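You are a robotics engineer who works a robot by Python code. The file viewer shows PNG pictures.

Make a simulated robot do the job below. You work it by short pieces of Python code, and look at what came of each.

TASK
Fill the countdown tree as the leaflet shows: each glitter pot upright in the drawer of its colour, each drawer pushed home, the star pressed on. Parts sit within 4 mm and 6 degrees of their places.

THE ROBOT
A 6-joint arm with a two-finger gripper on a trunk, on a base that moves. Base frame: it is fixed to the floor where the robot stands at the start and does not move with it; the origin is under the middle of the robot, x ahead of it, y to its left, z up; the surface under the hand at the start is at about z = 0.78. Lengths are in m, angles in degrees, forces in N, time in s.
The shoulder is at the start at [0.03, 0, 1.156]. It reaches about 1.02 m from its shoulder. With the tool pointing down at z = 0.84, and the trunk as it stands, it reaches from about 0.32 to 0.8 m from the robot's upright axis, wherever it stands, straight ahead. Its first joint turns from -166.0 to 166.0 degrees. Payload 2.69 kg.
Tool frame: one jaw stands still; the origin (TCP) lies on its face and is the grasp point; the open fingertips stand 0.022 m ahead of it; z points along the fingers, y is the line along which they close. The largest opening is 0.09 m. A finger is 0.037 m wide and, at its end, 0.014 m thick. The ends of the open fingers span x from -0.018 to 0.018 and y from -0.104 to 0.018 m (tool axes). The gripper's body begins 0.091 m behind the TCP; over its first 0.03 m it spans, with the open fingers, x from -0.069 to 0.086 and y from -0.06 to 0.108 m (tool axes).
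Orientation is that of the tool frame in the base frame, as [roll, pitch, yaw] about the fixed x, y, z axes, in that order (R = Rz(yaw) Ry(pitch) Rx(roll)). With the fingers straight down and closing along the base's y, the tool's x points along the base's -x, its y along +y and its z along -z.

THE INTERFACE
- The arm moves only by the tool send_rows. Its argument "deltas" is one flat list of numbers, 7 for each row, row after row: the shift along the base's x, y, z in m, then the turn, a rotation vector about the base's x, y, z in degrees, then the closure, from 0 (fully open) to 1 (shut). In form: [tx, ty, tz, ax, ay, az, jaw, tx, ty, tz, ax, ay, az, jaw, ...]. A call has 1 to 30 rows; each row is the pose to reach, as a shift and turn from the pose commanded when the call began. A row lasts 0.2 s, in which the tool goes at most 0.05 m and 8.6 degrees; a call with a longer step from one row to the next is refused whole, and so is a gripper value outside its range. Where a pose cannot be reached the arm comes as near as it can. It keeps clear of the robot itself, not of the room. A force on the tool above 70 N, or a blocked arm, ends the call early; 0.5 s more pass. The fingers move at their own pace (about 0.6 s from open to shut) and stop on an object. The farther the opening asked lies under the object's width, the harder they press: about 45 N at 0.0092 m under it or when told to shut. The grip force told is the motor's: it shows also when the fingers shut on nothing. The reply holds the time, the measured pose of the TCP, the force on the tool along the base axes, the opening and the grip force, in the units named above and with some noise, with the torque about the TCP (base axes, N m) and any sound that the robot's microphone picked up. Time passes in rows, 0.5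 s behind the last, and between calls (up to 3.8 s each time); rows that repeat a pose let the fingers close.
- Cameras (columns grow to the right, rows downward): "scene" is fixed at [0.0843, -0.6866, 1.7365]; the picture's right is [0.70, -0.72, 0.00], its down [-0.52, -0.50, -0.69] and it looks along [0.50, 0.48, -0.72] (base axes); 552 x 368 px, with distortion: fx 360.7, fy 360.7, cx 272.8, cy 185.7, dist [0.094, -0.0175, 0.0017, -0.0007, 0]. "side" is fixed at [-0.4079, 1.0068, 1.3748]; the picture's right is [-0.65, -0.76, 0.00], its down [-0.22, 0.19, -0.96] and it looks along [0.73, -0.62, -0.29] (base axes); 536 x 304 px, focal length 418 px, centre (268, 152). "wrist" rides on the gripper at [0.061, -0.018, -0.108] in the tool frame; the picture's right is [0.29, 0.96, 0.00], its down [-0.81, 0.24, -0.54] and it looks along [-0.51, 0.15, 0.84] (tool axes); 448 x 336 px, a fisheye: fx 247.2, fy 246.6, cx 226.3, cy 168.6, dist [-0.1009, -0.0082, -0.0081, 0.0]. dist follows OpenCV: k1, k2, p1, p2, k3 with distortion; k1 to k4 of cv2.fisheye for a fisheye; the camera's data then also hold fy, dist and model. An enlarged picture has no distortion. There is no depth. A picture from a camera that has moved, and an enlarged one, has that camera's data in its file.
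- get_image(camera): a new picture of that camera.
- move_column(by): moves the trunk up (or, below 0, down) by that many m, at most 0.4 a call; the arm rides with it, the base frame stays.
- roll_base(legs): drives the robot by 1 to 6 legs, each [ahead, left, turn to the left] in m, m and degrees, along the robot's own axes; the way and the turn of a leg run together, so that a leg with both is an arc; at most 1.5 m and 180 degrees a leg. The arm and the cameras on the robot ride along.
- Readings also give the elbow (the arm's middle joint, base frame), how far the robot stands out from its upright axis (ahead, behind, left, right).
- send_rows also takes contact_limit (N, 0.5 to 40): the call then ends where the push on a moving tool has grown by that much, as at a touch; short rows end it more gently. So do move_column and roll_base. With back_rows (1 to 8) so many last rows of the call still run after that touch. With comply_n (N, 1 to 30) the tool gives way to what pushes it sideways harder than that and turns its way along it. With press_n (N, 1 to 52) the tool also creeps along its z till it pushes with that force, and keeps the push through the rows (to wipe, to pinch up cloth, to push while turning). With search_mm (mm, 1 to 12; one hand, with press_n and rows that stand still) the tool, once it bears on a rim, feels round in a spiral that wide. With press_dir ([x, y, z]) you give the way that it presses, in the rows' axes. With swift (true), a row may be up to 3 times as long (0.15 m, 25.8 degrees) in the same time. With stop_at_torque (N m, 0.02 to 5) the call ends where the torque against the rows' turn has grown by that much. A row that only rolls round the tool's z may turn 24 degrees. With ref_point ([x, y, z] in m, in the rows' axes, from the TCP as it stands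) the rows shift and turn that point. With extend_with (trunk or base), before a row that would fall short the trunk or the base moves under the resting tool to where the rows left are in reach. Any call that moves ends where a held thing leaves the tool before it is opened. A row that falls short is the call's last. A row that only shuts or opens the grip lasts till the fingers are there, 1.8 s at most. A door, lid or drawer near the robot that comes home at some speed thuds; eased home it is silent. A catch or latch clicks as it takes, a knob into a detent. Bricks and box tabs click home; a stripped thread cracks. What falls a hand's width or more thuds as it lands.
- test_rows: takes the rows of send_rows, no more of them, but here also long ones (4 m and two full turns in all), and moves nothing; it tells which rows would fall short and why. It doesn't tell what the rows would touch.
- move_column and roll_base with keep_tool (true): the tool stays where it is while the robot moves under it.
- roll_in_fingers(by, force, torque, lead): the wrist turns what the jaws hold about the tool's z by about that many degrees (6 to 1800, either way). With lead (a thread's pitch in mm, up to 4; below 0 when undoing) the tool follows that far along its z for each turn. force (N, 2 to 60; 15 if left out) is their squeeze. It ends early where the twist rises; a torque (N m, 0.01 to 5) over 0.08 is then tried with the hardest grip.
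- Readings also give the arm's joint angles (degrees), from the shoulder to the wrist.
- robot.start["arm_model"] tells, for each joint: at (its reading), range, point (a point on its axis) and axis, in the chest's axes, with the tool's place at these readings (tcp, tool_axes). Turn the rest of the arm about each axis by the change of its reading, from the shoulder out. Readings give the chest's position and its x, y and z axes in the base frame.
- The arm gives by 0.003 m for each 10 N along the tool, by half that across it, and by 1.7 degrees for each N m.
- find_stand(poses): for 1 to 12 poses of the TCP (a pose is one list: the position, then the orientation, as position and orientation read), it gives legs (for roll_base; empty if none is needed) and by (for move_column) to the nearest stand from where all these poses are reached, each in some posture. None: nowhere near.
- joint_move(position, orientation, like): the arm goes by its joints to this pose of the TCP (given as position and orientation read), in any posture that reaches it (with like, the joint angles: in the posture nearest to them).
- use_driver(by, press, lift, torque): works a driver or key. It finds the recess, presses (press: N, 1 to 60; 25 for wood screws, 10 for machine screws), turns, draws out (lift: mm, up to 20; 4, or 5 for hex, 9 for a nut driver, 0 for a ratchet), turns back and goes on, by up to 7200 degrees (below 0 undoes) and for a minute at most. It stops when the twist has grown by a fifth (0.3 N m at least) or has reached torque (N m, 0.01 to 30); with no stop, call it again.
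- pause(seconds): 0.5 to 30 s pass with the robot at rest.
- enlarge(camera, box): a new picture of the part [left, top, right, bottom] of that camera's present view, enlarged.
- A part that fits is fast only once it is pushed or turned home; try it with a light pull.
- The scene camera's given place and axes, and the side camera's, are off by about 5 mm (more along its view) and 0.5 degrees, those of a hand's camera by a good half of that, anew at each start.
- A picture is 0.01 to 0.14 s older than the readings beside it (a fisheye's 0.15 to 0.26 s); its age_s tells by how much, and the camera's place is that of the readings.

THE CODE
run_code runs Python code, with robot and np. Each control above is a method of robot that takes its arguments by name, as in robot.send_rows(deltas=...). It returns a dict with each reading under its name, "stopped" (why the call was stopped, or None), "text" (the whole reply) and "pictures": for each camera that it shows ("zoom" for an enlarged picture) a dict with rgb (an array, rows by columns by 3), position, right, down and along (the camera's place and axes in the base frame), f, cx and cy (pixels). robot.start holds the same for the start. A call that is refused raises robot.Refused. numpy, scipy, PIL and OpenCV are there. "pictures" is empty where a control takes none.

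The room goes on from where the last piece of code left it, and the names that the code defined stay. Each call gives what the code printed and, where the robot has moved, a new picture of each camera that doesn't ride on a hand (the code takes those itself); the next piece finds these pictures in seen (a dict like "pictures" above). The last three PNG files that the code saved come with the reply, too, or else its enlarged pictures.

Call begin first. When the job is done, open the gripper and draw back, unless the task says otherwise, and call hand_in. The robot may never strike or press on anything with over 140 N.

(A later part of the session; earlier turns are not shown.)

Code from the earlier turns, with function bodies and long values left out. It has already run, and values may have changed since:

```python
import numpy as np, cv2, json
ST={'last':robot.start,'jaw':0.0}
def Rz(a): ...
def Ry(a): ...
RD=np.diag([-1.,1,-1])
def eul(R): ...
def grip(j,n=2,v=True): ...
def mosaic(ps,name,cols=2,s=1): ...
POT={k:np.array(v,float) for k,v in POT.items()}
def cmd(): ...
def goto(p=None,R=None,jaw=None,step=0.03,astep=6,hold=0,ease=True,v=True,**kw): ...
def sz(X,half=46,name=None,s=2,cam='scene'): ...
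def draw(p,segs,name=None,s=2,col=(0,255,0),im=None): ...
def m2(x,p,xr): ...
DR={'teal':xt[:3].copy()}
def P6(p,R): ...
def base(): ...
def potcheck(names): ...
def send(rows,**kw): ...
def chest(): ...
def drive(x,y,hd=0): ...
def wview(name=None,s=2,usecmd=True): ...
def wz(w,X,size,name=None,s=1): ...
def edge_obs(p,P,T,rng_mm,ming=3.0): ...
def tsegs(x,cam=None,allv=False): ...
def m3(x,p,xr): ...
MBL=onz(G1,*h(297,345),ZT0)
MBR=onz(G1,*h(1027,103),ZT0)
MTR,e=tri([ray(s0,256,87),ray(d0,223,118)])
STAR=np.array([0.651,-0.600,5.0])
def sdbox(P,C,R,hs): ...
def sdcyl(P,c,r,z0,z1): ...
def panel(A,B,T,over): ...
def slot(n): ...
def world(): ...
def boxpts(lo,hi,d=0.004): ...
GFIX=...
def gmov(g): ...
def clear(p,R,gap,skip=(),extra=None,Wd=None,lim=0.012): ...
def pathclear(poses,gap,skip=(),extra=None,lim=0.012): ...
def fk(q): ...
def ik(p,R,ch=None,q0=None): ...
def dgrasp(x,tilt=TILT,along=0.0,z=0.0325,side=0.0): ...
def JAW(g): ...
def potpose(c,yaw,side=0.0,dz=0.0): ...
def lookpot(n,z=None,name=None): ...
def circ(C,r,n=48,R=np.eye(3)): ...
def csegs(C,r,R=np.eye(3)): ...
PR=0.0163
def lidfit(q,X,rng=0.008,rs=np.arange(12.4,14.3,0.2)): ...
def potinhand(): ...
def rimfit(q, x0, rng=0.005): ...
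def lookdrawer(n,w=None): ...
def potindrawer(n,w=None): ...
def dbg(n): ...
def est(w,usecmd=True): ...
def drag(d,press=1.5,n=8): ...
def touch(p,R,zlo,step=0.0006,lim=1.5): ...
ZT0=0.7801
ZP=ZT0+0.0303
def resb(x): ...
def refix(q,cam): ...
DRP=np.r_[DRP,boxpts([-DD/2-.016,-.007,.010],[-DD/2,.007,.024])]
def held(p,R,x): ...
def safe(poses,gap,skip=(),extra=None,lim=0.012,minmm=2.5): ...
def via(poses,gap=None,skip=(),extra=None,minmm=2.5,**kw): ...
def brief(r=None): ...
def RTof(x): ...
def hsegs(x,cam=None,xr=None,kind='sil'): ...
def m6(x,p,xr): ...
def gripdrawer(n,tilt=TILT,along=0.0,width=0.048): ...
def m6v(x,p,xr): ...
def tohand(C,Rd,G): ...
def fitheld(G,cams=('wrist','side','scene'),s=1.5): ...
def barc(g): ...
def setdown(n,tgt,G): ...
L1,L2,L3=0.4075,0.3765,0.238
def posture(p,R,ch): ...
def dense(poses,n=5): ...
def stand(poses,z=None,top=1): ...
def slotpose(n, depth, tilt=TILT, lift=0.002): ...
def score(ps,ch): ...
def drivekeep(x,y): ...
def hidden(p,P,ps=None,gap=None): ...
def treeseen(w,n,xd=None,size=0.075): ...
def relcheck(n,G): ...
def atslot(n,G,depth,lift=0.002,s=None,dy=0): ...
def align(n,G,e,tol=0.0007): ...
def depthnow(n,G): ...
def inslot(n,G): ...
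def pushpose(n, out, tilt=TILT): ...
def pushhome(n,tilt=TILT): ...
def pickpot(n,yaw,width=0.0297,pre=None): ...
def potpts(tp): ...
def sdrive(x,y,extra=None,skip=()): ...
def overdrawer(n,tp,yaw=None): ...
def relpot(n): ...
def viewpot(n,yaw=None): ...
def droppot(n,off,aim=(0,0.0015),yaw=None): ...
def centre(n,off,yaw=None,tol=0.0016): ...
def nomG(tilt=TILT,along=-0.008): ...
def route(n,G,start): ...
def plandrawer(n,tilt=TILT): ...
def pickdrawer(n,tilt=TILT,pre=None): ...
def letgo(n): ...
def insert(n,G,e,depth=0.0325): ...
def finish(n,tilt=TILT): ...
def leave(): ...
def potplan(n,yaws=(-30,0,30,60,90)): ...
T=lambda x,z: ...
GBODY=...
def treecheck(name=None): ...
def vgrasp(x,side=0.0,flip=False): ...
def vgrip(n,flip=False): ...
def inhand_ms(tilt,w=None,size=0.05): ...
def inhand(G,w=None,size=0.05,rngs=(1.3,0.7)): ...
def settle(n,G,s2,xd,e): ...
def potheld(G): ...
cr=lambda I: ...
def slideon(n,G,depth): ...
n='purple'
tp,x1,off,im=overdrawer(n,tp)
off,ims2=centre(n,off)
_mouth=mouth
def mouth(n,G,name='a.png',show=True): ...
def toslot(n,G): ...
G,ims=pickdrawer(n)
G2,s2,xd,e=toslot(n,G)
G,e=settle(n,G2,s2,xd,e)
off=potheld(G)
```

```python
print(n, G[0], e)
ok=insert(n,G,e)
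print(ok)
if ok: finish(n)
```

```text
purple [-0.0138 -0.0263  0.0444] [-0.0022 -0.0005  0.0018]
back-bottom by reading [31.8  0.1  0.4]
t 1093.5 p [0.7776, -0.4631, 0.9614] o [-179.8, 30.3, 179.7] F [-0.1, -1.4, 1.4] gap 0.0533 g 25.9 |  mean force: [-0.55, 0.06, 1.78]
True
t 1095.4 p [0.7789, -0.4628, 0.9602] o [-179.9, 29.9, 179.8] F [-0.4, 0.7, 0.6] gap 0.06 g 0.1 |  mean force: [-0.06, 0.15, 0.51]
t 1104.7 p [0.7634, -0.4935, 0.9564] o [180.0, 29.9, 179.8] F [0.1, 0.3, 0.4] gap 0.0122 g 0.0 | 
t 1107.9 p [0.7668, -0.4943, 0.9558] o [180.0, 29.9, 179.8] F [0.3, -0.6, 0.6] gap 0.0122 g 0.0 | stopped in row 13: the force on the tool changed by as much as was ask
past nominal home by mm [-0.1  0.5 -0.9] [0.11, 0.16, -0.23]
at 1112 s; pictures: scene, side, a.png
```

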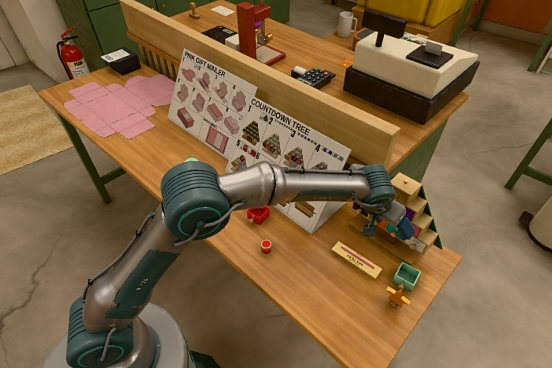

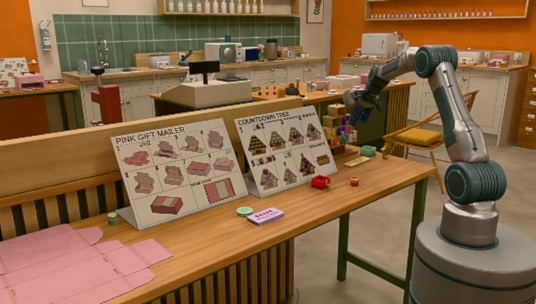

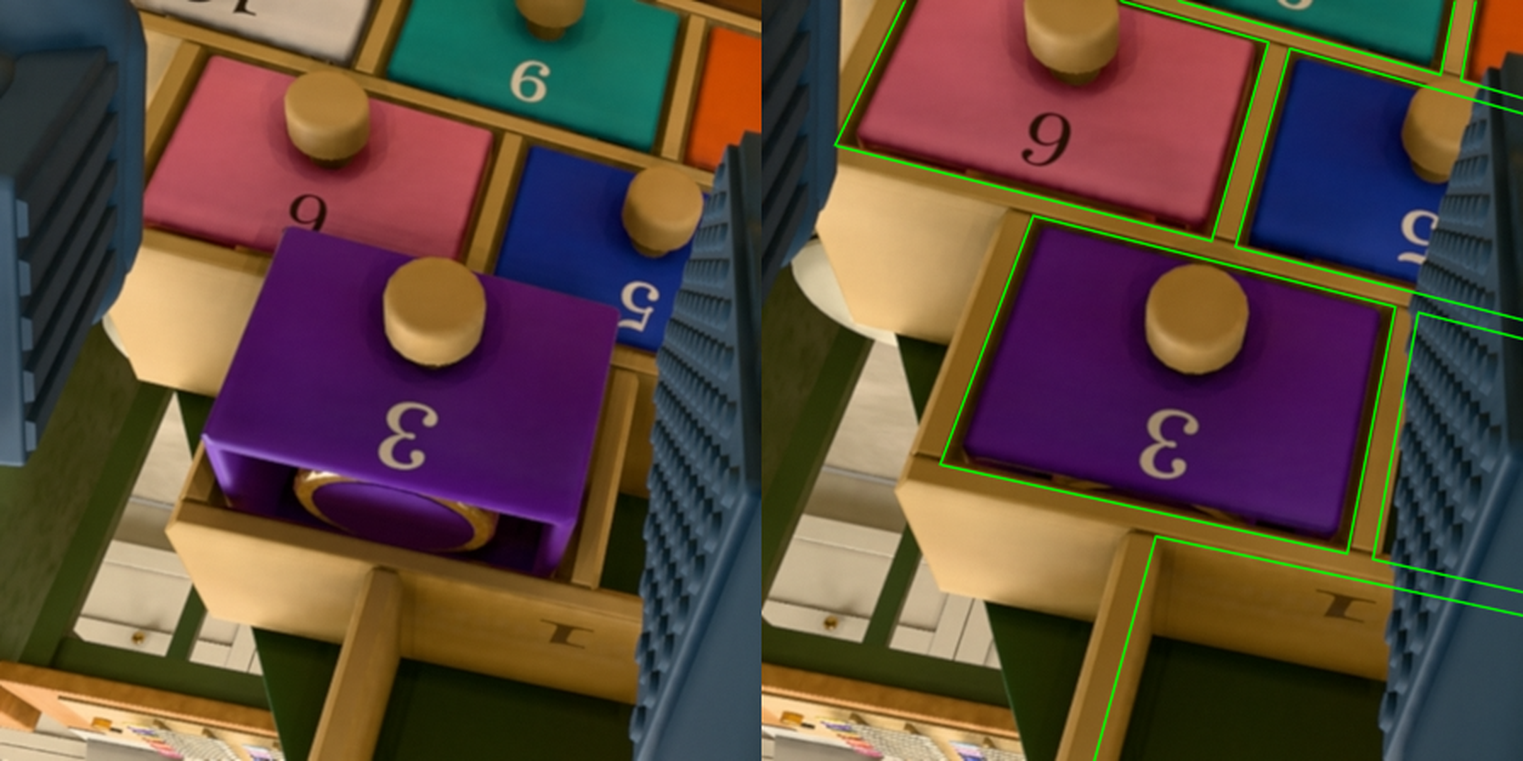

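```python
leave()
import inspect
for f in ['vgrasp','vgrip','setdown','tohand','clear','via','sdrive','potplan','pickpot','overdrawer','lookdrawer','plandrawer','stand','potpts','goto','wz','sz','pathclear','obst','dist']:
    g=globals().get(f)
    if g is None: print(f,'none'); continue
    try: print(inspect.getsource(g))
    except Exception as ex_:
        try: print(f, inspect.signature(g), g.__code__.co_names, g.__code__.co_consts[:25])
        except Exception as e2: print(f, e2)
print(DR,POT,STAR)
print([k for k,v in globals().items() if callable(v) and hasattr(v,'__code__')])
```

```text
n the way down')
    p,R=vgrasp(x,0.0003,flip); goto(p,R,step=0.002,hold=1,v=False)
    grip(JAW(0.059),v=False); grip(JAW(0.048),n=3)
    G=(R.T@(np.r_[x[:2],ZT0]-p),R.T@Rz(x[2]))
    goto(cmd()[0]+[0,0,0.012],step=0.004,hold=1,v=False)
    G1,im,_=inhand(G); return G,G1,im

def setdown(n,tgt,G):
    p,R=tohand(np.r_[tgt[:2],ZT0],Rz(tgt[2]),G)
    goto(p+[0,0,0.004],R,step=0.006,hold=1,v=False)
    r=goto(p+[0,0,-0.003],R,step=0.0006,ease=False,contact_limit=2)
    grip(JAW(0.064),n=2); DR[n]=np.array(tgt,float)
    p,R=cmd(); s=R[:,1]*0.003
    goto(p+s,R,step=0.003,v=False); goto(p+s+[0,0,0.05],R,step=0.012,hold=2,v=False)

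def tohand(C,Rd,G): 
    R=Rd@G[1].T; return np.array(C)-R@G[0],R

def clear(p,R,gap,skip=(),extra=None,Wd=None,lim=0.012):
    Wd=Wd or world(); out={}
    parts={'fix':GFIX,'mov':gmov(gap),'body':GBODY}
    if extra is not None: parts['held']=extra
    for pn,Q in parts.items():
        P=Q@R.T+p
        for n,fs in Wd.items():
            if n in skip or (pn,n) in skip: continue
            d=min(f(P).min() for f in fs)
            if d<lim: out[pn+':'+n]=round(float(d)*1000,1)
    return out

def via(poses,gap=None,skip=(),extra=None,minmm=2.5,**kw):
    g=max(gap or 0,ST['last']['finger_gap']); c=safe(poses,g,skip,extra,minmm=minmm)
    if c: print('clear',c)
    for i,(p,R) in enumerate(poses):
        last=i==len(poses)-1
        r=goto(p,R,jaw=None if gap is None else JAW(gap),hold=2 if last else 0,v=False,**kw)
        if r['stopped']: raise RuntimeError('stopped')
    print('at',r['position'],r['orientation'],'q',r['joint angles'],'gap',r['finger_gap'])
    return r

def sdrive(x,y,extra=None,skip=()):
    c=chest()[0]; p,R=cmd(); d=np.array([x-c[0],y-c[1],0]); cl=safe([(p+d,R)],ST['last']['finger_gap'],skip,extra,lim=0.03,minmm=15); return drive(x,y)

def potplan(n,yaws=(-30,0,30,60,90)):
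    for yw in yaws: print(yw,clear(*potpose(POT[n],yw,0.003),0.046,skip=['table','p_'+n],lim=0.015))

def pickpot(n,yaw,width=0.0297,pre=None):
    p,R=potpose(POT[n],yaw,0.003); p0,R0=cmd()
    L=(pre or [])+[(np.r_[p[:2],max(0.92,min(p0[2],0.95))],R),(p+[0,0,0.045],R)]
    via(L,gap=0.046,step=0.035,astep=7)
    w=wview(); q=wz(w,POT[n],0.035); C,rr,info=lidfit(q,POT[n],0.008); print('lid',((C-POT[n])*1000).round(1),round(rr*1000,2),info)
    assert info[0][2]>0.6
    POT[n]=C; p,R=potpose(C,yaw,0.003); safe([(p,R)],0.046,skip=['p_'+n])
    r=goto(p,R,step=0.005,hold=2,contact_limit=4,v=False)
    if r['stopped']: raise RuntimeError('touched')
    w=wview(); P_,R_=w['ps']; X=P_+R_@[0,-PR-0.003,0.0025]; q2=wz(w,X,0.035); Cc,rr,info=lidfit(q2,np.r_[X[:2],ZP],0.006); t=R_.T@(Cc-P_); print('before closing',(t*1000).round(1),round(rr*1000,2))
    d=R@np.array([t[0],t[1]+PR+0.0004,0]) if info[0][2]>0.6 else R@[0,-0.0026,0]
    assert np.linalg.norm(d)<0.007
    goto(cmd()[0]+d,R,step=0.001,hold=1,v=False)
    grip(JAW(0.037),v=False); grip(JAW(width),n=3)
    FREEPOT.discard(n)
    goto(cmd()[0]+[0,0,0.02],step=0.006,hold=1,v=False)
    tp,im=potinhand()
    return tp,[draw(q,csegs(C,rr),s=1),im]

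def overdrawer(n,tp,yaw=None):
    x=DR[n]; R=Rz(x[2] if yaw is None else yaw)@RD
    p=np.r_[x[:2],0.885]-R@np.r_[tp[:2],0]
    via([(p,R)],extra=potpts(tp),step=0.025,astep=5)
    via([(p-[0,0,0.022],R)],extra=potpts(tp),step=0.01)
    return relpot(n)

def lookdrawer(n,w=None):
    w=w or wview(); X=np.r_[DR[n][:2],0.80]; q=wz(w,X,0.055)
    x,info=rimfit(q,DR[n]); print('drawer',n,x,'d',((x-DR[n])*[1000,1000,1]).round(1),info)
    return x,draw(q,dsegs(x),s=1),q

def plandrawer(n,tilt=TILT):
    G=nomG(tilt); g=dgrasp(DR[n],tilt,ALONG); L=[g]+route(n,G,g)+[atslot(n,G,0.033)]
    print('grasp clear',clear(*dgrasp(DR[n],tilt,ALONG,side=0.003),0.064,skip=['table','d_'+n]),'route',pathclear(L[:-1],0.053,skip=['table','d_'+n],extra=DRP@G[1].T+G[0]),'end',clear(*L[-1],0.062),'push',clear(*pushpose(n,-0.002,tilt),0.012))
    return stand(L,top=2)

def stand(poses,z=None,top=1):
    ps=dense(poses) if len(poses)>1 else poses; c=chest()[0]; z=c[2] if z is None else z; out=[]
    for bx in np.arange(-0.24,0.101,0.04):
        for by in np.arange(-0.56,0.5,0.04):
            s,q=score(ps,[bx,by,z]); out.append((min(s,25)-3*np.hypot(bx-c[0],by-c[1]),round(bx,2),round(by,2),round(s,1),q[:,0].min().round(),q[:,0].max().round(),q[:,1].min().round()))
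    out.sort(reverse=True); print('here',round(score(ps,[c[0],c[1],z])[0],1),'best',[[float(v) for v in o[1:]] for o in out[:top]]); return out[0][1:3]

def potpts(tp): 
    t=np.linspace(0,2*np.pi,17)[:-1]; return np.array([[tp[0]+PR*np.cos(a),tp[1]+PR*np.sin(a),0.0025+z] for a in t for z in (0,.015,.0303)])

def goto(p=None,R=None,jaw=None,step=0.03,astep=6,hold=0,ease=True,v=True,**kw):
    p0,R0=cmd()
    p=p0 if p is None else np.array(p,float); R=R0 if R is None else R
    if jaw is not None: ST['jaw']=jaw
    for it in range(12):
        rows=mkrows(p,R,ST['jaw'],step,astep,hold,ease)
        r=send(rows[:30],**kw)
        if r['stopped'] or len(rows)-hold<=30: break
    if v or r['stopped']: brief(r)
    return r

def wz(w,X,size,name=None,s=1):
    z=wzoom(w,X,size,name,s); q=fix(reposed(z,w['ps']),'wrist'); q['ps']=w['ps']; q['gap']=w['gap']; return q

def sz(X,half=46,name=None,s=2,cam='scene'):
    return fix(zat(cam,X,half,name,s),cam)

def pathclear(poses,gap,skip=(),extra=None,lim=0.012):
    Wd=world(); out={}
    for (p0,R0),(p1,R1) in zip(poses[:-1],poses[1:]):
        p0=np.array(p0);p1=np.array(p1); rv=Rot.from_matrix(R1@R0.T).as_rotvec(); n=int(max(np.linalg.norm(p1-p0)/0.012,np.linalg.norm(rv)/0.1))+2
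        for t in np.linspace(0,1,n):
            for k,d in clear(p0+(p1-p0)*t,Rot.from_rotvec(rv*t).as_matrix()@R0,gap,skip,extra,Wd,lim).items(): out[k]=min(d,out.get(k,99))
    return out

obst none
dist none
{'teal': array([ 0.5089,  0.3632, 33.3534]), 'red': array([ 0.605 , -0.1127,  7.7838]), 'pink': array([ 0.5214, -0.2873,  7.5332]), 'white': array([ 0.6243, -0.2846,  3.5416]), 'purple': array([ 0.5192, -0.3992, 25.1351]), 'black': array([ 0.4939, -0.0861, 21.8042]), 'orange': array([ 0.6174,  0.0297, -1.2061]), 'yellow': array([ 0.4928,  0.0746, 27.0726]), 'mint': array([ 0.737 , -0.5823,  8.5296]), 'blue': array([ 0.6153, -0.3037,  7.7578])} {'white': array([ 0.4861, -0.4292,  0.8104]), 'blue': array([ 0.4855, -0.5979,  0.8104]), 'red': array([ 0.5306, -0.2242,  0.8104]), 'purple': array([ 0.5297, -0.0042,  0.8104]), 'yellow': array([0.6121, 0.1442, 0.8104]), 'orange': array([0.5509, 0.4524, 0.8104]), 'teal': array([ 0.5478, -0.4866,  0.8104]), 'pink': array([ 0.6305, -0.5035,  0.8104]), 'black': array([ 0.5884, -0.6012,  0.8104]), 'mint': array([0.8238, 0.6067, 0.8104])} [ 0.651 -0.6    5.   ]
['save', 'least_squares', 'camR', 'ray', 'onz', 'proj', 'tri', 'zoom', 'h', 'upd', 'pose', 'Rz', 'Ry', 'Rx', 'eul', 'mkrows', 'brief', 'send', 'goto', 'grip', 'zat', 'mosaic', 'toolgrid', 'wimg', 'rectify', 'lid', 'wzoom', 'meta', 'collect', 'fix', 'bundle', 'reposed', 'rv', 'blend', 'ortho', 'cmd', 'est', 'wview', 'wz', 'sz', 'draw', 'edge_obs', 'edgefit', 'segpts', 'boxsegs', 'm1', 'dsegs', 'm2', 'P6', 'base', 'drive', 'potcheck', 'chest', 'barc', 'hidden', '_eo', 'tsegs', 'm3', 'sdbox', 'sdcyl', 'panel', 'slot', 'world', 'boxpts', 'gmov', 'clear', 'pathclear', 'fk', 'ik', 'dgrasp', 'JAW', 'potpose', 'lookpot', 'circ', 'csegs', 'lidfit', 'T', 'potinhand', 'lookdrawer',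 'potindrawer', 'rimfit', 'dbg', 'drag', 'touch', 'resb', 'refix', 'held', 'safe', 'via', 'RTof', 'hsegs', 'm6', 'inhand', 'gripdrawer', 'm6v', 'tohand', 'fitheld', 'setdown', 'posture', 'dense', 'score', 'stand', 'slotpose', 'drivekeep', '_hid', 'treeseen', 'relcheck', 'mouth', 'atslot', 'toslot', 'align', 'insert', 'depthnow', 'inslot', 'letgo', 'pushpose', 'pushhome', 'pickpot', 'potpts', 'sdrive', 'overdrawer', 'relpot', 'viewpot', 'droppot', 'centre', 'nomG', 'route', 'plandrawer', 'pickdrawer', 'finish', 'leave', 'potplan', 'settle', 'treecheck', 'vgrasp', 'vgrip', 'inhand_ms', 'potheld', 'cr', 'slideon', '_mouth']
at 1115 s; pictures: scene, side
```

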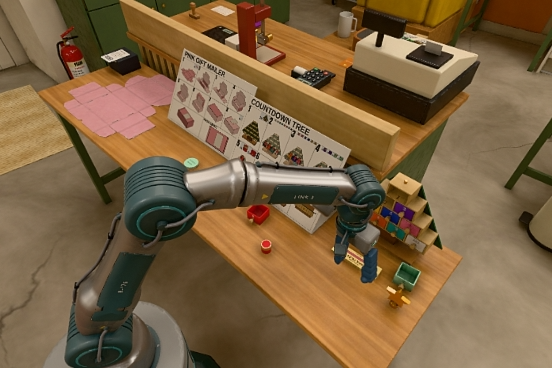

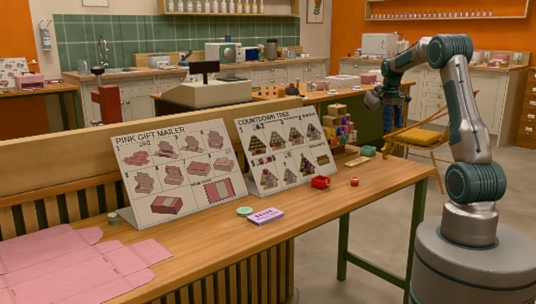

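```python
print(GBODY.min(0),GBODY.max(0))
x=DR['mint']
for flip in (0,1):
    p,R=vgrasp(x,0.003,flip)
    print(flip,p,eul(R),clear(p,R,0.064,skip=['table','d_mint'],lim=0.03), clear(p+[0,0,0.06],R,0.064,skip=['table','d_mint'],lim=0.03))
```

```text
[-0.069 -0.062 -0.29 ] [ 0.087  0.11  -0.076]
0 [ 0.7326 -0.5529  0.8091] [-180.        0.     -171.4704] {'fix:files': 18.1, 'fix:tree': 23.5, 'body:k_pink': 15.6, 'body:k_purple': 10.7, 'body:k_blue': 5.9, 'body:tree': 15.1} {'body:k_purple': 10.4, 'body:tree': 15.1}
1 [ 0.7414 -0.6116  0.8091] [180.       0.       8.5296] {'mov:files': 11.1, 'mov:tree': 21.7, 'body:tree': 5.9} {}
at 1115 s; pictures: none, as the robot has not moved
```

```python
x=DR['mint']
for tilt in (0,5,10,15,20,30):
  for al in (0,-0.005):
    p,R=dgrasp(x,tilt,al,side=0.003)
    print(tilt,al,p,clear(p,R,0.064,skip=['table','d_mint'],lim=0.03))
```

```text
0 0 [ 0.7062 -0.5569  0.8126] {'fix:files': 19.0}
0 -0.005 [ 0.7013 -0.5576  0.8126] {'fix:star': 28.8, 'fix:files': 19.2, 'mov:star': 28.7}
5 0 [ 0.7062 -0.5569  0.8126] {'fix:star': 29.7, 'fix:files': 19.2}
5 -0.005 [ 0.7013 -0.5576  0.8126] {'fix:star': 24.8, 'fix:files': 19.4, 'mov:star': 29.1}
10 0 [ 0.7062 -0.5569  0.8126] {'fix:star': 25.2, 'fix:files': 19.6}
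10 -0.005 [ 0.7013 -0.5576  0.8126] {'fix:star': 20.3, 'fix:files': 19.8, 'mov:star': 25.3}
15 0 [ 0.7062 -0.5569  0.8126] {'fix:star': 20.4, 'fix:files': 19.8, 'mov:star': 25.3}
15 -0.005 [ 0.7013 -0.5576  0.8126] {'fix:star': 15.5, 'fix:files': 20.2, 'mov:star': 20.5}
20 0 [ 0.7062 -0.5569  0.8126] {'fix:star': 15.2, 'fix:files': 19.2, 'mov:star': 20.0, 'body:star': 29.3}
20 -0.005 [ 0.7013 -0.5576  0.8126] {'fix:star': 10.5, 'fix:files': 19.6, 'mov:star': 15.4, 'body:star': 29.3}
30 0 [ 0.7062 -0.5569  0.8126] {'fix:star': 4.6, 'fix:files': 18.3, 'mov:star': 8.9, 'body:star': 18.7}
30 -0.005 [ 0.7013 -0.5576  0.8126] {'fix:star': 0.4, 'fix:files': 18.7, 'mov:star': 4.5, 'body:star': 18.8}
at 1115 s; pictures: none, as the robot has not moved
```

```python
n='mint'; x=DR[n]
p,R=dgrasp(x,0,0.014,z=0.029,side=0.003)
print(clear(p,R,0.064,skip=['table','d_mint'],lim=0.03))
L=[cmd(),(np.r_[p[:2],0.93],R),(p,R)]
st=stand(L,top=3)
print(pathclear(L,0.064,skip=['table','d_mint'],lim=0.03))
```

```text
{'fix:files': 18.1, 'body:k_pink': 28.3, 'body:k_purple': 20.9, 'body:k_blue': 17.0, 'body:tree': 27.6}
here -25.0 best [[0.08, -0.4, 26.7, 62.0, 95.0, 63.0], [0.08, -0.44, 28.5, 64.0, 95.0, 62.0], [0.08, -0.48, 29.8, 66.0, 96.0, 61.0]]
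{'body:tree': 27.6, 'body:k_purple': 11.0, 'fix:files': 18.1, 'body:k_blue': 17.0, 'body:k_pink': 28.3}
at 1115 s; pictures: none, as the robot has not moved
```

```python
AL=0.011
tgt=np.array([0.615,-0.305,8.0])
p,R=dgrasp(x,0,AL,z=0.029,side=0.003); p2,R2=dgrasp(tgt,0,AL,z=0.029,side=0.0)
L=[(np.r_[p[:2],0.92],R),(p,R),(np.r_[p[:2],0.87],R),(np.array([0.68,-0.45,0.87]),R),(np.r_[p2[:2],0.87],R2),(p2,R2)]
st=stand(L,top=3)
sdrive(*st)
print(chest()[0], cmd()[0])
via([(np.r_[p[:2]+[-0.02,0],0.94],R),(np.r_[p[:2]+[-0.012,0],0.885],R)],gap=0.064)
x2,im,q=lookdrawer(n)
w=wview()
mosaic([im,w['rgb']],'a.png',2,1)
```

```text
here -13.2 best [[0.08, -0.36, 25.6, 61.0, 100.0, 50.0], [0.08, -0.4, 28.1, 64.0, 98.0, 51.0], [0.08, -0.44, 29.9, 66.0, 96.0, 52.0]]
chest [ 0.0785 -0.3611  0.938 ] tcp [0.5976, -0.6426, 0.9709] [-179.8, 0.2, 179.9]
[ 0.0785 -0.3611  0.938 ] [ 0.5976 -0.6426  0.9709]
at [0.7048, -0.5574, 0.8848] [179.8, -0.1, -171.6] q [18.3, 35.8, 0.0, 78.3, 0.2, 65.9, -26.8] gap 0.0642
drawer mint [ 0.7358 -0.581   8.4772] d [-1.2  1.3 -0.1] [(84, 0.11, 0.93)]
at 1121 s; pictures: scene, side, a.png
```

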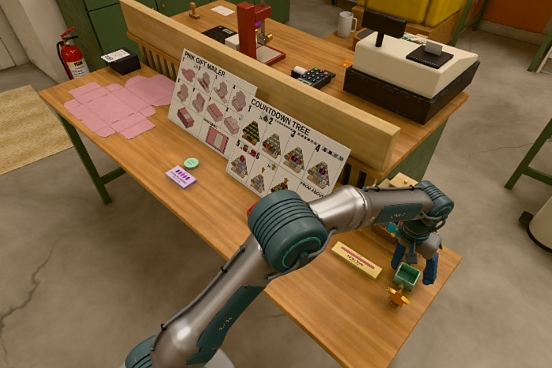

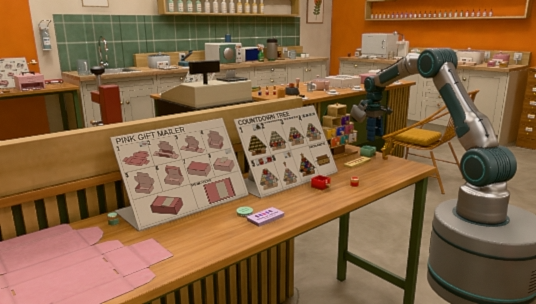

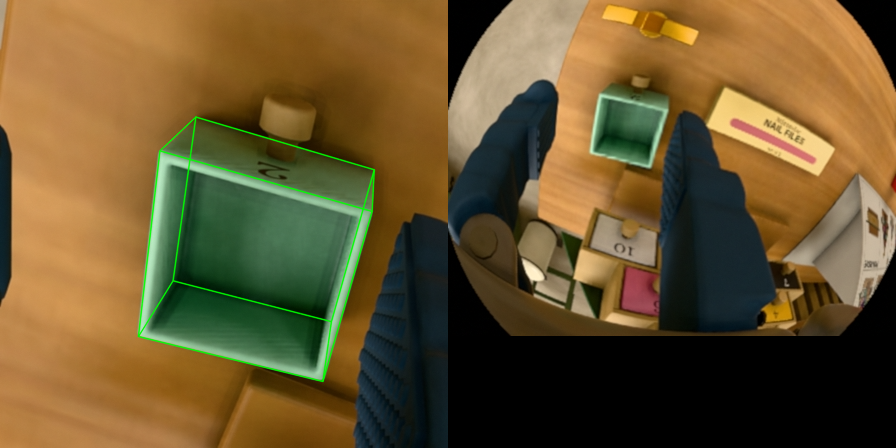

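```python
DR[n]=x2; x=x2
qs1=wz(w,np.array([0.651,-0.600,0.83]),0.05)
p,R=dgrasp(x,0,AL,z=0.029,side=0.003)
via([(p+[0,0,0.036],R)],step=0.01)
safe([(p,R)],0.064,skip=['d_mint','table'])
r=goto(p,R,step=0.004,hold=1,contact_limit=4,v=False)
assert not r['stopped']
p,R=dgrasp(x,0,AL,z=0.029,side=0.0003); goto(p,R,step=0.002,hold=1,v=False)
grip(JAW(0.059),v=False); grip(JAW(0.048),n=3)
G=(R.T@(np.r_[x[:2],ZT0]-p),R.T@Rz(x[2]))
goto(cmd()[0]+[0,0,0.012],step=0.004,hold=1,v=False)
G1,im,_=inhand(G)
mosaic([im,qs1['rgb']],'a.png',2,1.5)
```

```text
clear {'fix:d_mint': 6.1}
at [0.7161, -0.5538, 0.8456] [-179.8, 0.0, -171.5] q [17.7, 39.1, 0.0, 78.8, 0.0, 61.8, -26.1] gap 0.0642
t 1129.4 p [0.7172, -0.5572, 0.8094] o [-179.9, -0.1, -171.6] F [0.1, 0.8, 1.5] gap 0.054 g 26.7 |  mean force: [-0.34, 0.0, 0.61]
in hand: shift [ 0.   0.3 -0.6] rpy [-1.1 -1.4  7.2] bottom [ 0.7345 -0.581   0.7922] [(84, 0.09, 0.67)]
at 1131 s; pictures: scene, side, a.png
```

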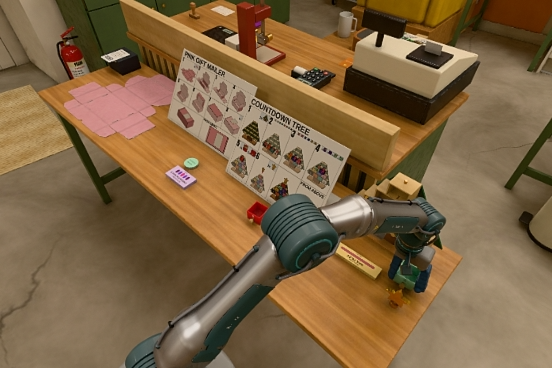

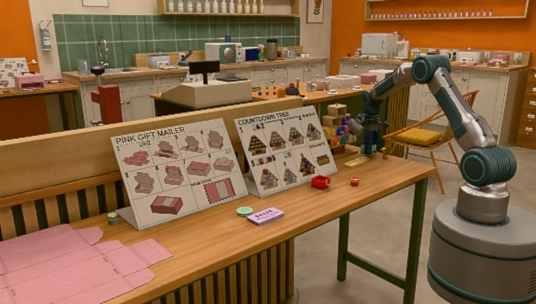

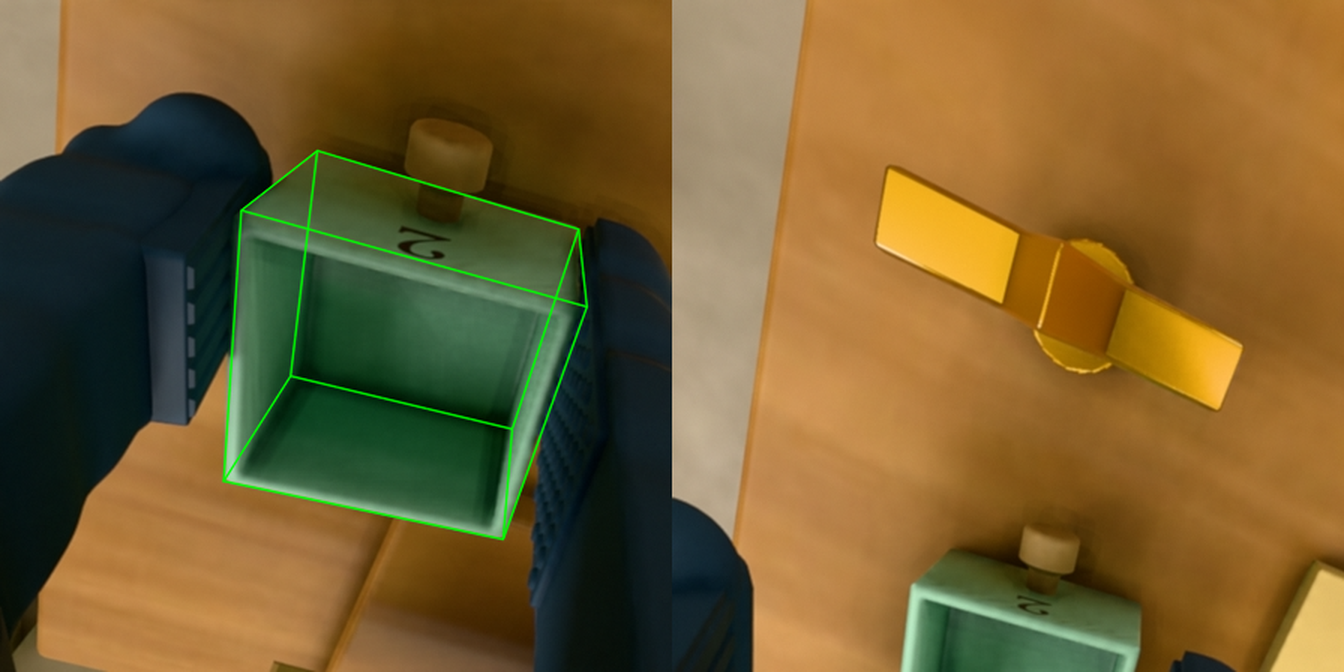

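```python
ex=DRP@G[1].T+G[0]
p,R=cmd(); p2,R2=tohand(np.r_[tgt[:2],ZT0],Rz(tgt[2]),G)
L=[(p+[-0.004,0,0.025],R),(np.array([0.708,-0.556,0.905]),R),(np.array([0.64,-0.47,0.91]),R),(np.r_[p2[:2],0.90],R2),(p2+[0,0,0.02],R2)]
print(pathclear([cmd()]+L,0.054,skip=['d_mint','table'],extra=ex,lim=0.025))
via(L,skip=['d_mint','table'],extra=ex,step=0.02)
setdown(n,tgt,G)
x2,im,q=lookdrawer(n); DR[n]=x2
mosaic([im],'a.png',1,1)
```

```text
{'fix:files': 23.2, 'body:k_purple': 16.1, 'held:tree': 13.2, 'held:star': 24.5}
at [0.595, -0.2811, 0.8301] [179.9, -0.1, -171.7] q [-9.1, 22.6, 0.0, 110.6, 0.0, 46.7, 0.7] gap 0.054
t 1144.9 p [0.596, -0.2812, 0.8092] o [179.9, -0.1, -171.7] F [-0.2, 0.0, 1.9] gap 0.054 g 26.2 | stopped in row 9: the force on the tool changed by as much as was aske
t 1145.6 p [0.5952, -0.2817, 0.8089] o [180.0, -0.1, -172.1] F [-0.4, 0.1, 0.1] gap 0.0646 g 0.2 |  mean force: [-0.2, -0.24, 0.32]
drawer mint [ 0.615  -0.306   7.7013] d [ 0.  -1.  -0.3] [(82, 0.15, 0.79)]
at 1149 s; pictures: scene, side, a.png
```

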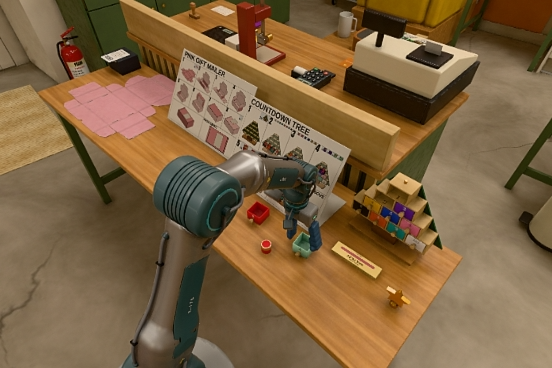

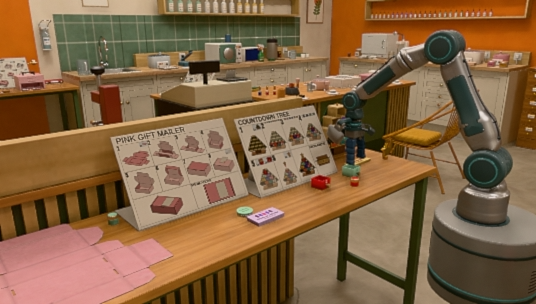

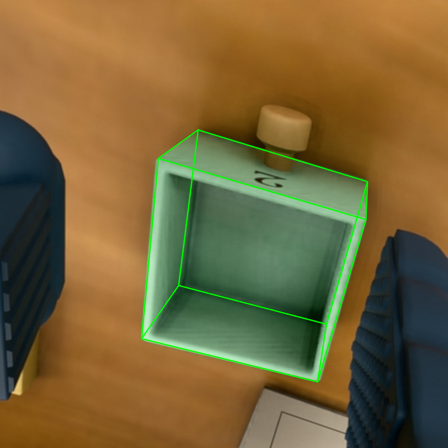

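```python
goto(np.array([0.56,-0.30,0.95]),RD,jaw=JAW(0.046))
q=sz(POT['mint'],40,cam='side',s=1)
mosaic([draw(q,csegs(POT['mint'],PR),s=1)],'a.png',1,1.5)
potplan('mint',yaws=range(-180,180,15))
print(MBR,MBL,MTR)
print(ST['last']['text'])
```

```text
t 1150.3 p [0.5596, -0.3007, 0.9504] o [-179.9, 0.0, -179.9] F [-0.5, 0.9, 0.8] gap 0.0459 g 0.1 | 
-180 {'body:mailerleaf': -3.0}
-165 {'body:mailerleaf': -3.0}
-150 {'body:mailerleaf': -3.0}
-135 {'body:mailerleaf': -2.9}
-120 {'body:mailerleaf': -2.9, 'body:counter': 5.2}
-105 {'body:mailerleaf': -2.7, 'body:counter': -3.3}
-90 {'body:mailerleaf': -2.9, 'body:counter': -3.1}
-75 {'mov:mailerleaf': 8.4, 'body:mailerleaf': -2.6, 'body:counter': -16.5}
-60 {'mov:mailerleaf': 5.6, 'body:mailerleaf': -2.9, 'body:counter': -20.3}
-45 {'mov:mailerleaf': 6.6, 'body:mailerleaf': -2.9, 'body:counter': -14.0}
-30 {'mov:mailerleaf': 4.2, 'body:mailerleaf': -2.9, 'body:counter': 1.8}
-15 {'mov:mailerleaf': 12.2, 'body:mailerleaf': -1.8}
0 {'body:mailerleaf': -2.2}
15 {'body:mailerleaf': -2.7}
30 {'body:mailerleaf': -2.3}
45 {'body:mailerleaf': -2.2}
60 {'body:mailerleaf': -2.9}
75 {'body:mailerleaf': -2.8}
90 {'body:mailerleaf': -2.6}
105 {'fix:mailerleaf': 10.1, 'body:mailerleaf': -2.9}
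120 {'fix:mailerleaf': 11.3, 'body:mailerleaf': -2.6}
135 {'fix:mailerleaf': 13.1, 'body:mailerleaf': -2.7}
150 {'fix:mailerleaf': 11.5, 'body:mailerleaf': -2.9}
165 {'fix:mailerleaf': 9.9, 'body:mailerleaf': -2.9}
[0.7254 0.1447 0.7787] [0.7188 0.5674 0.7787] [0.8624 0.1511 1.0465]
clock: 1150.3
position: [0.5596, -0.3007, 0.9504]
orientation: [-179.9, 0.0, -179.9]
force: [-0.5, 0.9, 0.8]
moment: [0.0, 0.02, 0.02]
finger_gap: 0.0459
grasp_force: 0.1
joint angles: [-7.5, 9.5, 0.0, 108.7, -0.1, 61.7, 7.3]
elbow: [0.2142, -0.3453, 1.3299]
joints allow a turn about the tool's z of: [160.0, -180.0]
trunk travel left (down, up): [-0.006, 0.534]
robot x, y, heading: [0.0771, -0.3568, -0.1]
stands out: [0.566, 0.27, 0.27, 0.27]
chest position: [0.0793, -0.3598, 0.9374]
chest axes: [[1.0, -0.0011, -0.0023], [0.0011, 1.0, -0.0002], [0.0023, 0.0002, 1.0]]
at 1150 s; pictures: scene, side, a.png
```

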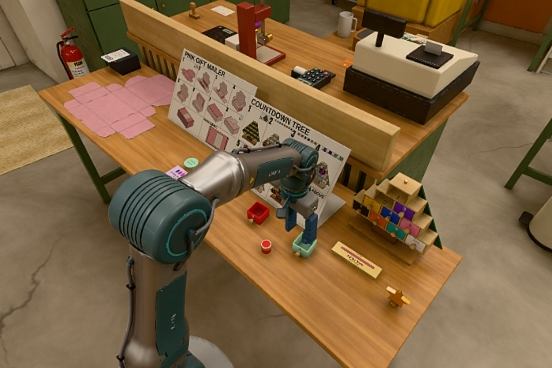

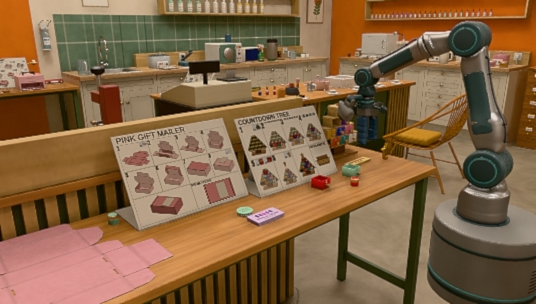

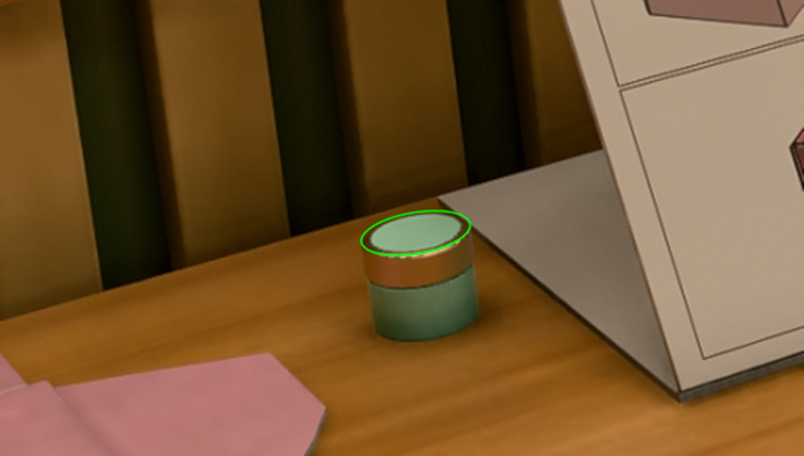

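```python
print(L1,L2,L3,GFIX.min(0),GFIX.max(0),len(GBODY),barc(0.033),barc(0.046))
def tpose(c,yaw,tilt,side=0.0,hb=0.005):
    R=Rz(yaw)@Ry(-tilt)@RD
    b=np.r_[c[:2],ZP-hb]+Rz(yaw)@[0,PR+side,0]
    return b-R[:,2]*0.007,R
res=[]
Wd=world()
for yw in range(-180,180,15):
    for tl in (-35,-30,-25,-20,-15,15,20,25,30,35):
        p,R=tpose(POT['mint'],yw,tl,0.003)
        c=clear(p,R,0.046,skip=['p_mint'],Wd=Wd,lim=0.04)
        m=min([v for k,v in c.items() if 'table' not in k] or [40])
        res.append((m,yw,tl,c))
res.sort(key=lambda t:-t[0])
for tl in (15,20,25,30,35):
    for t in [t for t in res if abs(t[2])==tl][:3]: print(t)
```

```text
0.4075 0.3765 0.238 [-0.018  0.    -0.091] [0.018 0.019 0.022] 1888 (-0.042, np.float64(0.007242142511259778)) (-0.055, np.float64(0.007460382292945725))
(8.8, 0, -15, {'fix:table': 6.7, 'mov:table': 12.6, 'body:mailerleaf': 12.5, 'body:counter': 8.8})
(6.9, 135, -15, {'fix:table': 6.7, 'fix:mailerleaf': 15.3, 'mov:table': 12.6, 'body:mailerleaf': 6.9})
(6.5, 120, -15, {'fix:table': 6.7, 'fix:mailerleaf': 22.4, 'mov:table': 12.6, 'body:mailerleaf': 6.5})
(10.1, 135, -20, {'fix:table': 5.7, 'fix:mailerleaf': 19.3, 'mov:table': 11.7, 'body:mailerleaf': 10.1})
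(4.8, 150, -20, {'fix:table': 5.7, 'fix:mailerleaf': 12.0, 'mov:table': 11.7, 'body:mailerleaf': 4.8})
(3.8, 120, -20, {'fix:table': 5.7, 'fix:mailerleaf': 26.7, 'mov:table': 11.7, 'body:mailerleaf': 3.8})
(9.1, 135, -25, {'fix:table': 4.9, 'fix:mailerleaf': 22.6, 'mov:table': 10.6, 'body:mailerleaf': 9.1})
(7.7, -60, 25, {'fix:table': 4.9, 'mov:table': 10.6, 'mov:mailerleaf': 21.4, 'body:mailerleaf': 14.7, 'body:counter': 7.7})
(7.5, 60, -25, {'fix:table': 4.9, 'mov:table': 10.6, 'body:mailerleaf': 7.5, 'body:counter': 24.8})
(17.0, 75, -30, {'fix:table': 4.3, 'mov:table': 9.3, 'body:mailerleaf': 17.0})
(14.3, 135, -30, {'fix:table': 4.3, 'fix:mailerleaf': 25.3, 'mov:table': 9.3, 'body:mailerleaf': 14.3})
(14.1, 60, -30, {'fix:table': 4.3, 'mov:table': 9.3, 'body:mailerleaf': 17.4, 'body:counter': 14.1})
(28.3, 75, -35, {'fix:table': 3.8, 'mov:table': 8.2, 'body:mailerleaf': 28.3})
(24.9, 90, -35, {'fix:table': 3.8, 'mov:table': 8.2, 'body:mailerleaf': 24.9})
(20.4, 105, -35, {'fix:table': 3.8, 'mov:table': 8.2, 'body:mailerleaf': 20.4})
at 1150 s; pictures: none, as the robot has not moved
```

```python
sdrive(0.03,0.68)
sdrive(0.085,0.68)
pg,Rg=tpose(POT['mint'],80,-35,0.003)
print(pg,eul(Rg),posture(pg,Rg,chest()[0]),clear(pg,Rg,0.046,skip=['p_mint'],lim=0.04))
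via([(np.array([0.66,0.68,0.94]),RD)],gap=0.046)
w=wview(); wA=w
qA=wz(w,POT['mint'],0.04); qA2=wz(w,np.array([0.79,0.58,0.86]),0.13)
mosaic([w['rgb'],draw(qA,csegs(POT['mint'],PR),s=1),qA2['rgb']],'a.png',3,1)
```

```text
chest [0.0334 0.6795 0.9369] tcp [0.516, 0.7353, 0.9503] [-179.9, 0.0, 179.8]
chest [0.084  0.6813 0.9363] tcp [0.5627, 0.7402, 0.9501] [-179.9, 0.0, -179.7]
[0.8055 0.614  0.8111] [ 180.  -35. -100.] (np.float64(45.035978512827825), np.float64(83.87661732435342), np.float64(-33.779086358753034)) {'fix:table': 3.8, 'mov:table': 8.2, 'body:mailerleaf': 27.5}
at [0.6605, 0.6822, 0.9402] [-179.9, 0.0, -179.7] q [0.0, 22.1, 0.0, 92.1, -0.1, 65.6, -0.2] gap 0.0459
at 1160 s; pictures: scene, side, a.png
```

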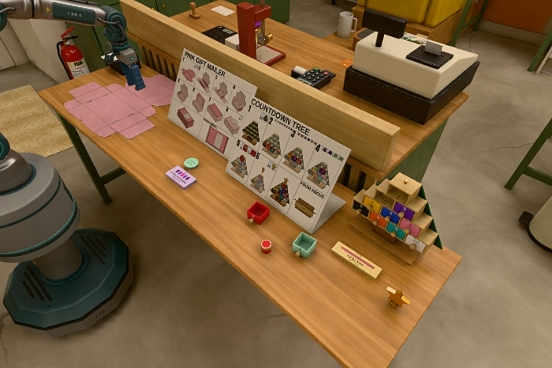

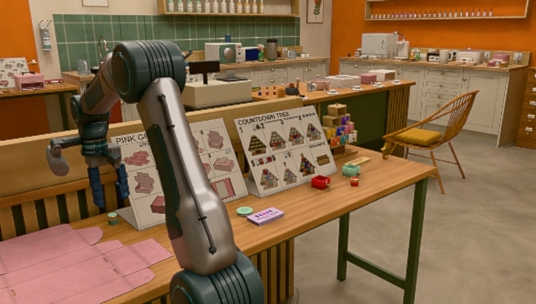

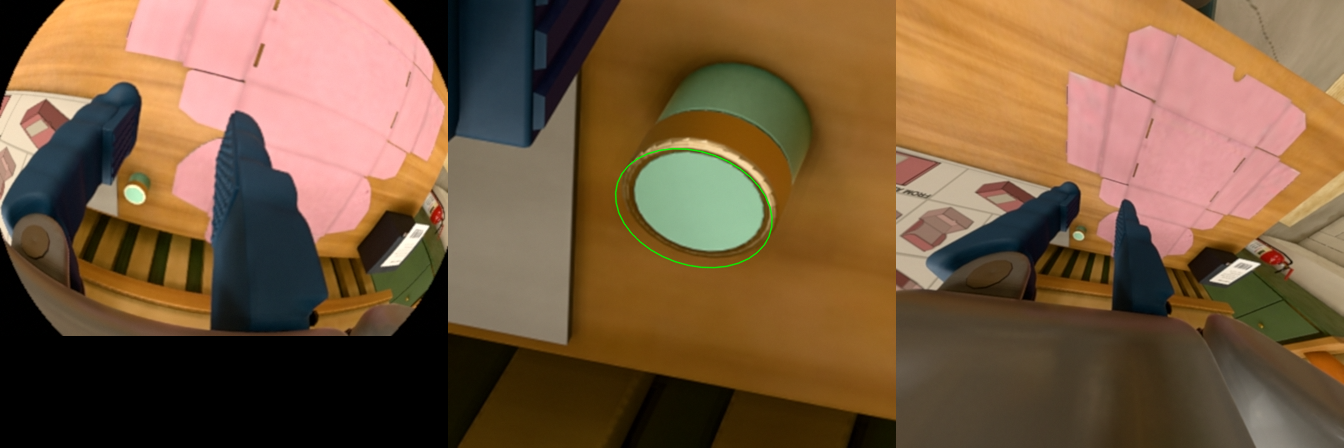

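```python
C,rr,info=lidfit(qA,POT['mint'],0.008); print(C,rr,info)
if info[0][2]>0.6: POT['mint']=C
pg,Rg=tpose(POT['mint'],80,-35,0.003)
L=[(np.array([0.68,0.70,0.92]),Rz(80)@RD),(np.array([0.72,0.69,0.89]),Rg),(pg+[0,0.06,0.06],Rg),(pg+[0,0.03,0.04],Rg),(pg,Rg)]
print(pathclear([cmd()]+L,0.046,skip=['p_mint'],lim=0.04))
print([np.round(posture(p,R,chest()[0])) for p,R in L])
via(L[:3],gap=0.046,step=0.02,astep=6)
w=wview(); q=wz(w,POT['mint'],0.035); C,rr,info=lidfit(q,POT['mint'],0.008); print(C,rr,info)
a=panel(MBR,MBL,MTR,MBR)
mosaic([w['rgb'],draw(q,csegs(C,rr),s=1)],'a.png',2,1.5)
```

```text
[0.8215 0.6075 0.8104] 0.013398801451173805 [(48, 0.02, 1.0)]
{'fix:table': 3.8, 'mov:table': 8.2, 'body:mailerleaf': 28.0}
[array([78., 71.,  0.]), array([ 64.,  86., -32.]), array([ 39.,  93., -33.]), array([ 43.,  89., -33.]), array([ 46.,  84., -34.])]
at [0.8019, 0.675, 0.8712] [179.9, -34.9, -99.8] q [-10.1, 54.5, 0.0, 52.4, -32.5, 87.0, -64.0] gap 0.0459
[0.8218 0.6058 0.8104] 0.013531436931827899 [(48, 0.02, 1.0)]
at 1169 s; pictures: scene, side, a.png
```

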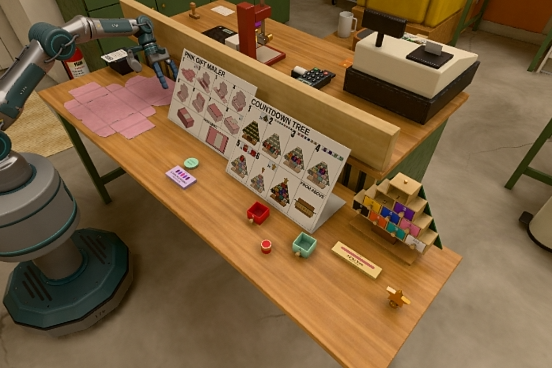

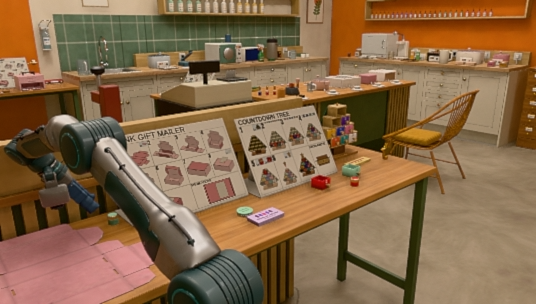

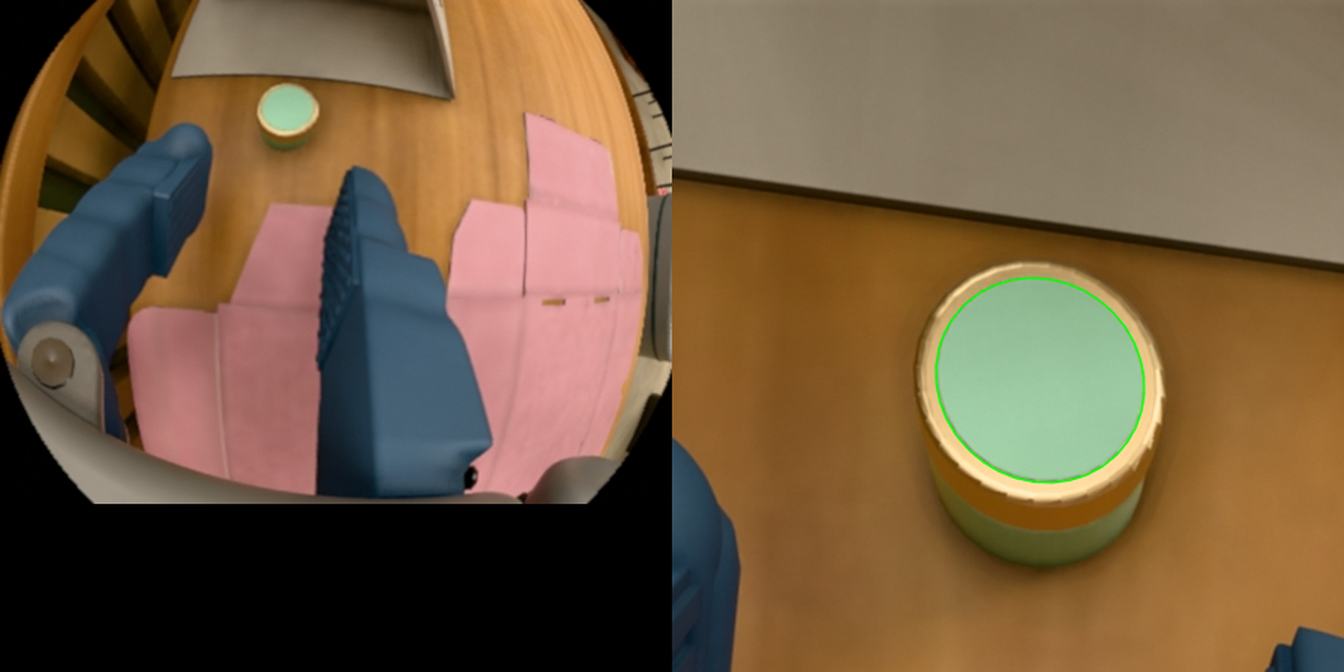

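```python
POT['mint']=C
pg,Rg=tpose(C,80,-35,0.003)
via([(pg+[0,0.025,0.035],Rg)],step=0.012)
w=wview(); q=wz(w,POT['mint'],0.035); C,rr,info=lidfit(q,POT['mint'],0.006); print(C,rr,info)
POT['mint']=C; pg,Rg=tpose(C,80,-35,0.003)
safe([(pg,Rg)],0.046,skip=['p_mint'])
r=goto(pg,Rg,step=0.004,hold=2,contact_limit=3)
w=wview(); q2=wz(w,POT['mint'],0.035); Cc,rr,info=lidfit(q2,POT['mint'],0.006); P_,R_=w['ps']; t=R_.T@(Cc-P_); print(Cc,rr,info,'tool',(t*1000).round(1),'nominal',(Rg.T@(C-pg)*1000).round(1))
mosaic([w['rgb'],draw(q2,csegs(Cc,rr),s=1)],'a.png',2,1.5)
```

```text
at [0.8046, 0.6378, 0.8453] [179.9, -34.9, -99.8] q [-7.2, 54.8, 0.0, 55.8, -33.4, 82.4, -64.3] gap 0.0459
[0.8225 0.6069 0.8104] 0.013458311725110262 [(48, 0.02, 1.0)]
t 1173.8 p [0.8064, 0.614, 0.8104] o [179.9, -34.9, -99.8] F [0.3, 0.1, -0.7] gap 0.0459 g 0.1 |  mean force: [0.13, 0.02, -0.16]
[0.8227 0.6071 0.8104] 0.013365697221890299 [(48, 0.02, 1.0)] tool [  3.1 -18.1   2.4] nominal [  2.9 -19.3   2.9]
at 1174 s; pictures: scene, side, a.png
```

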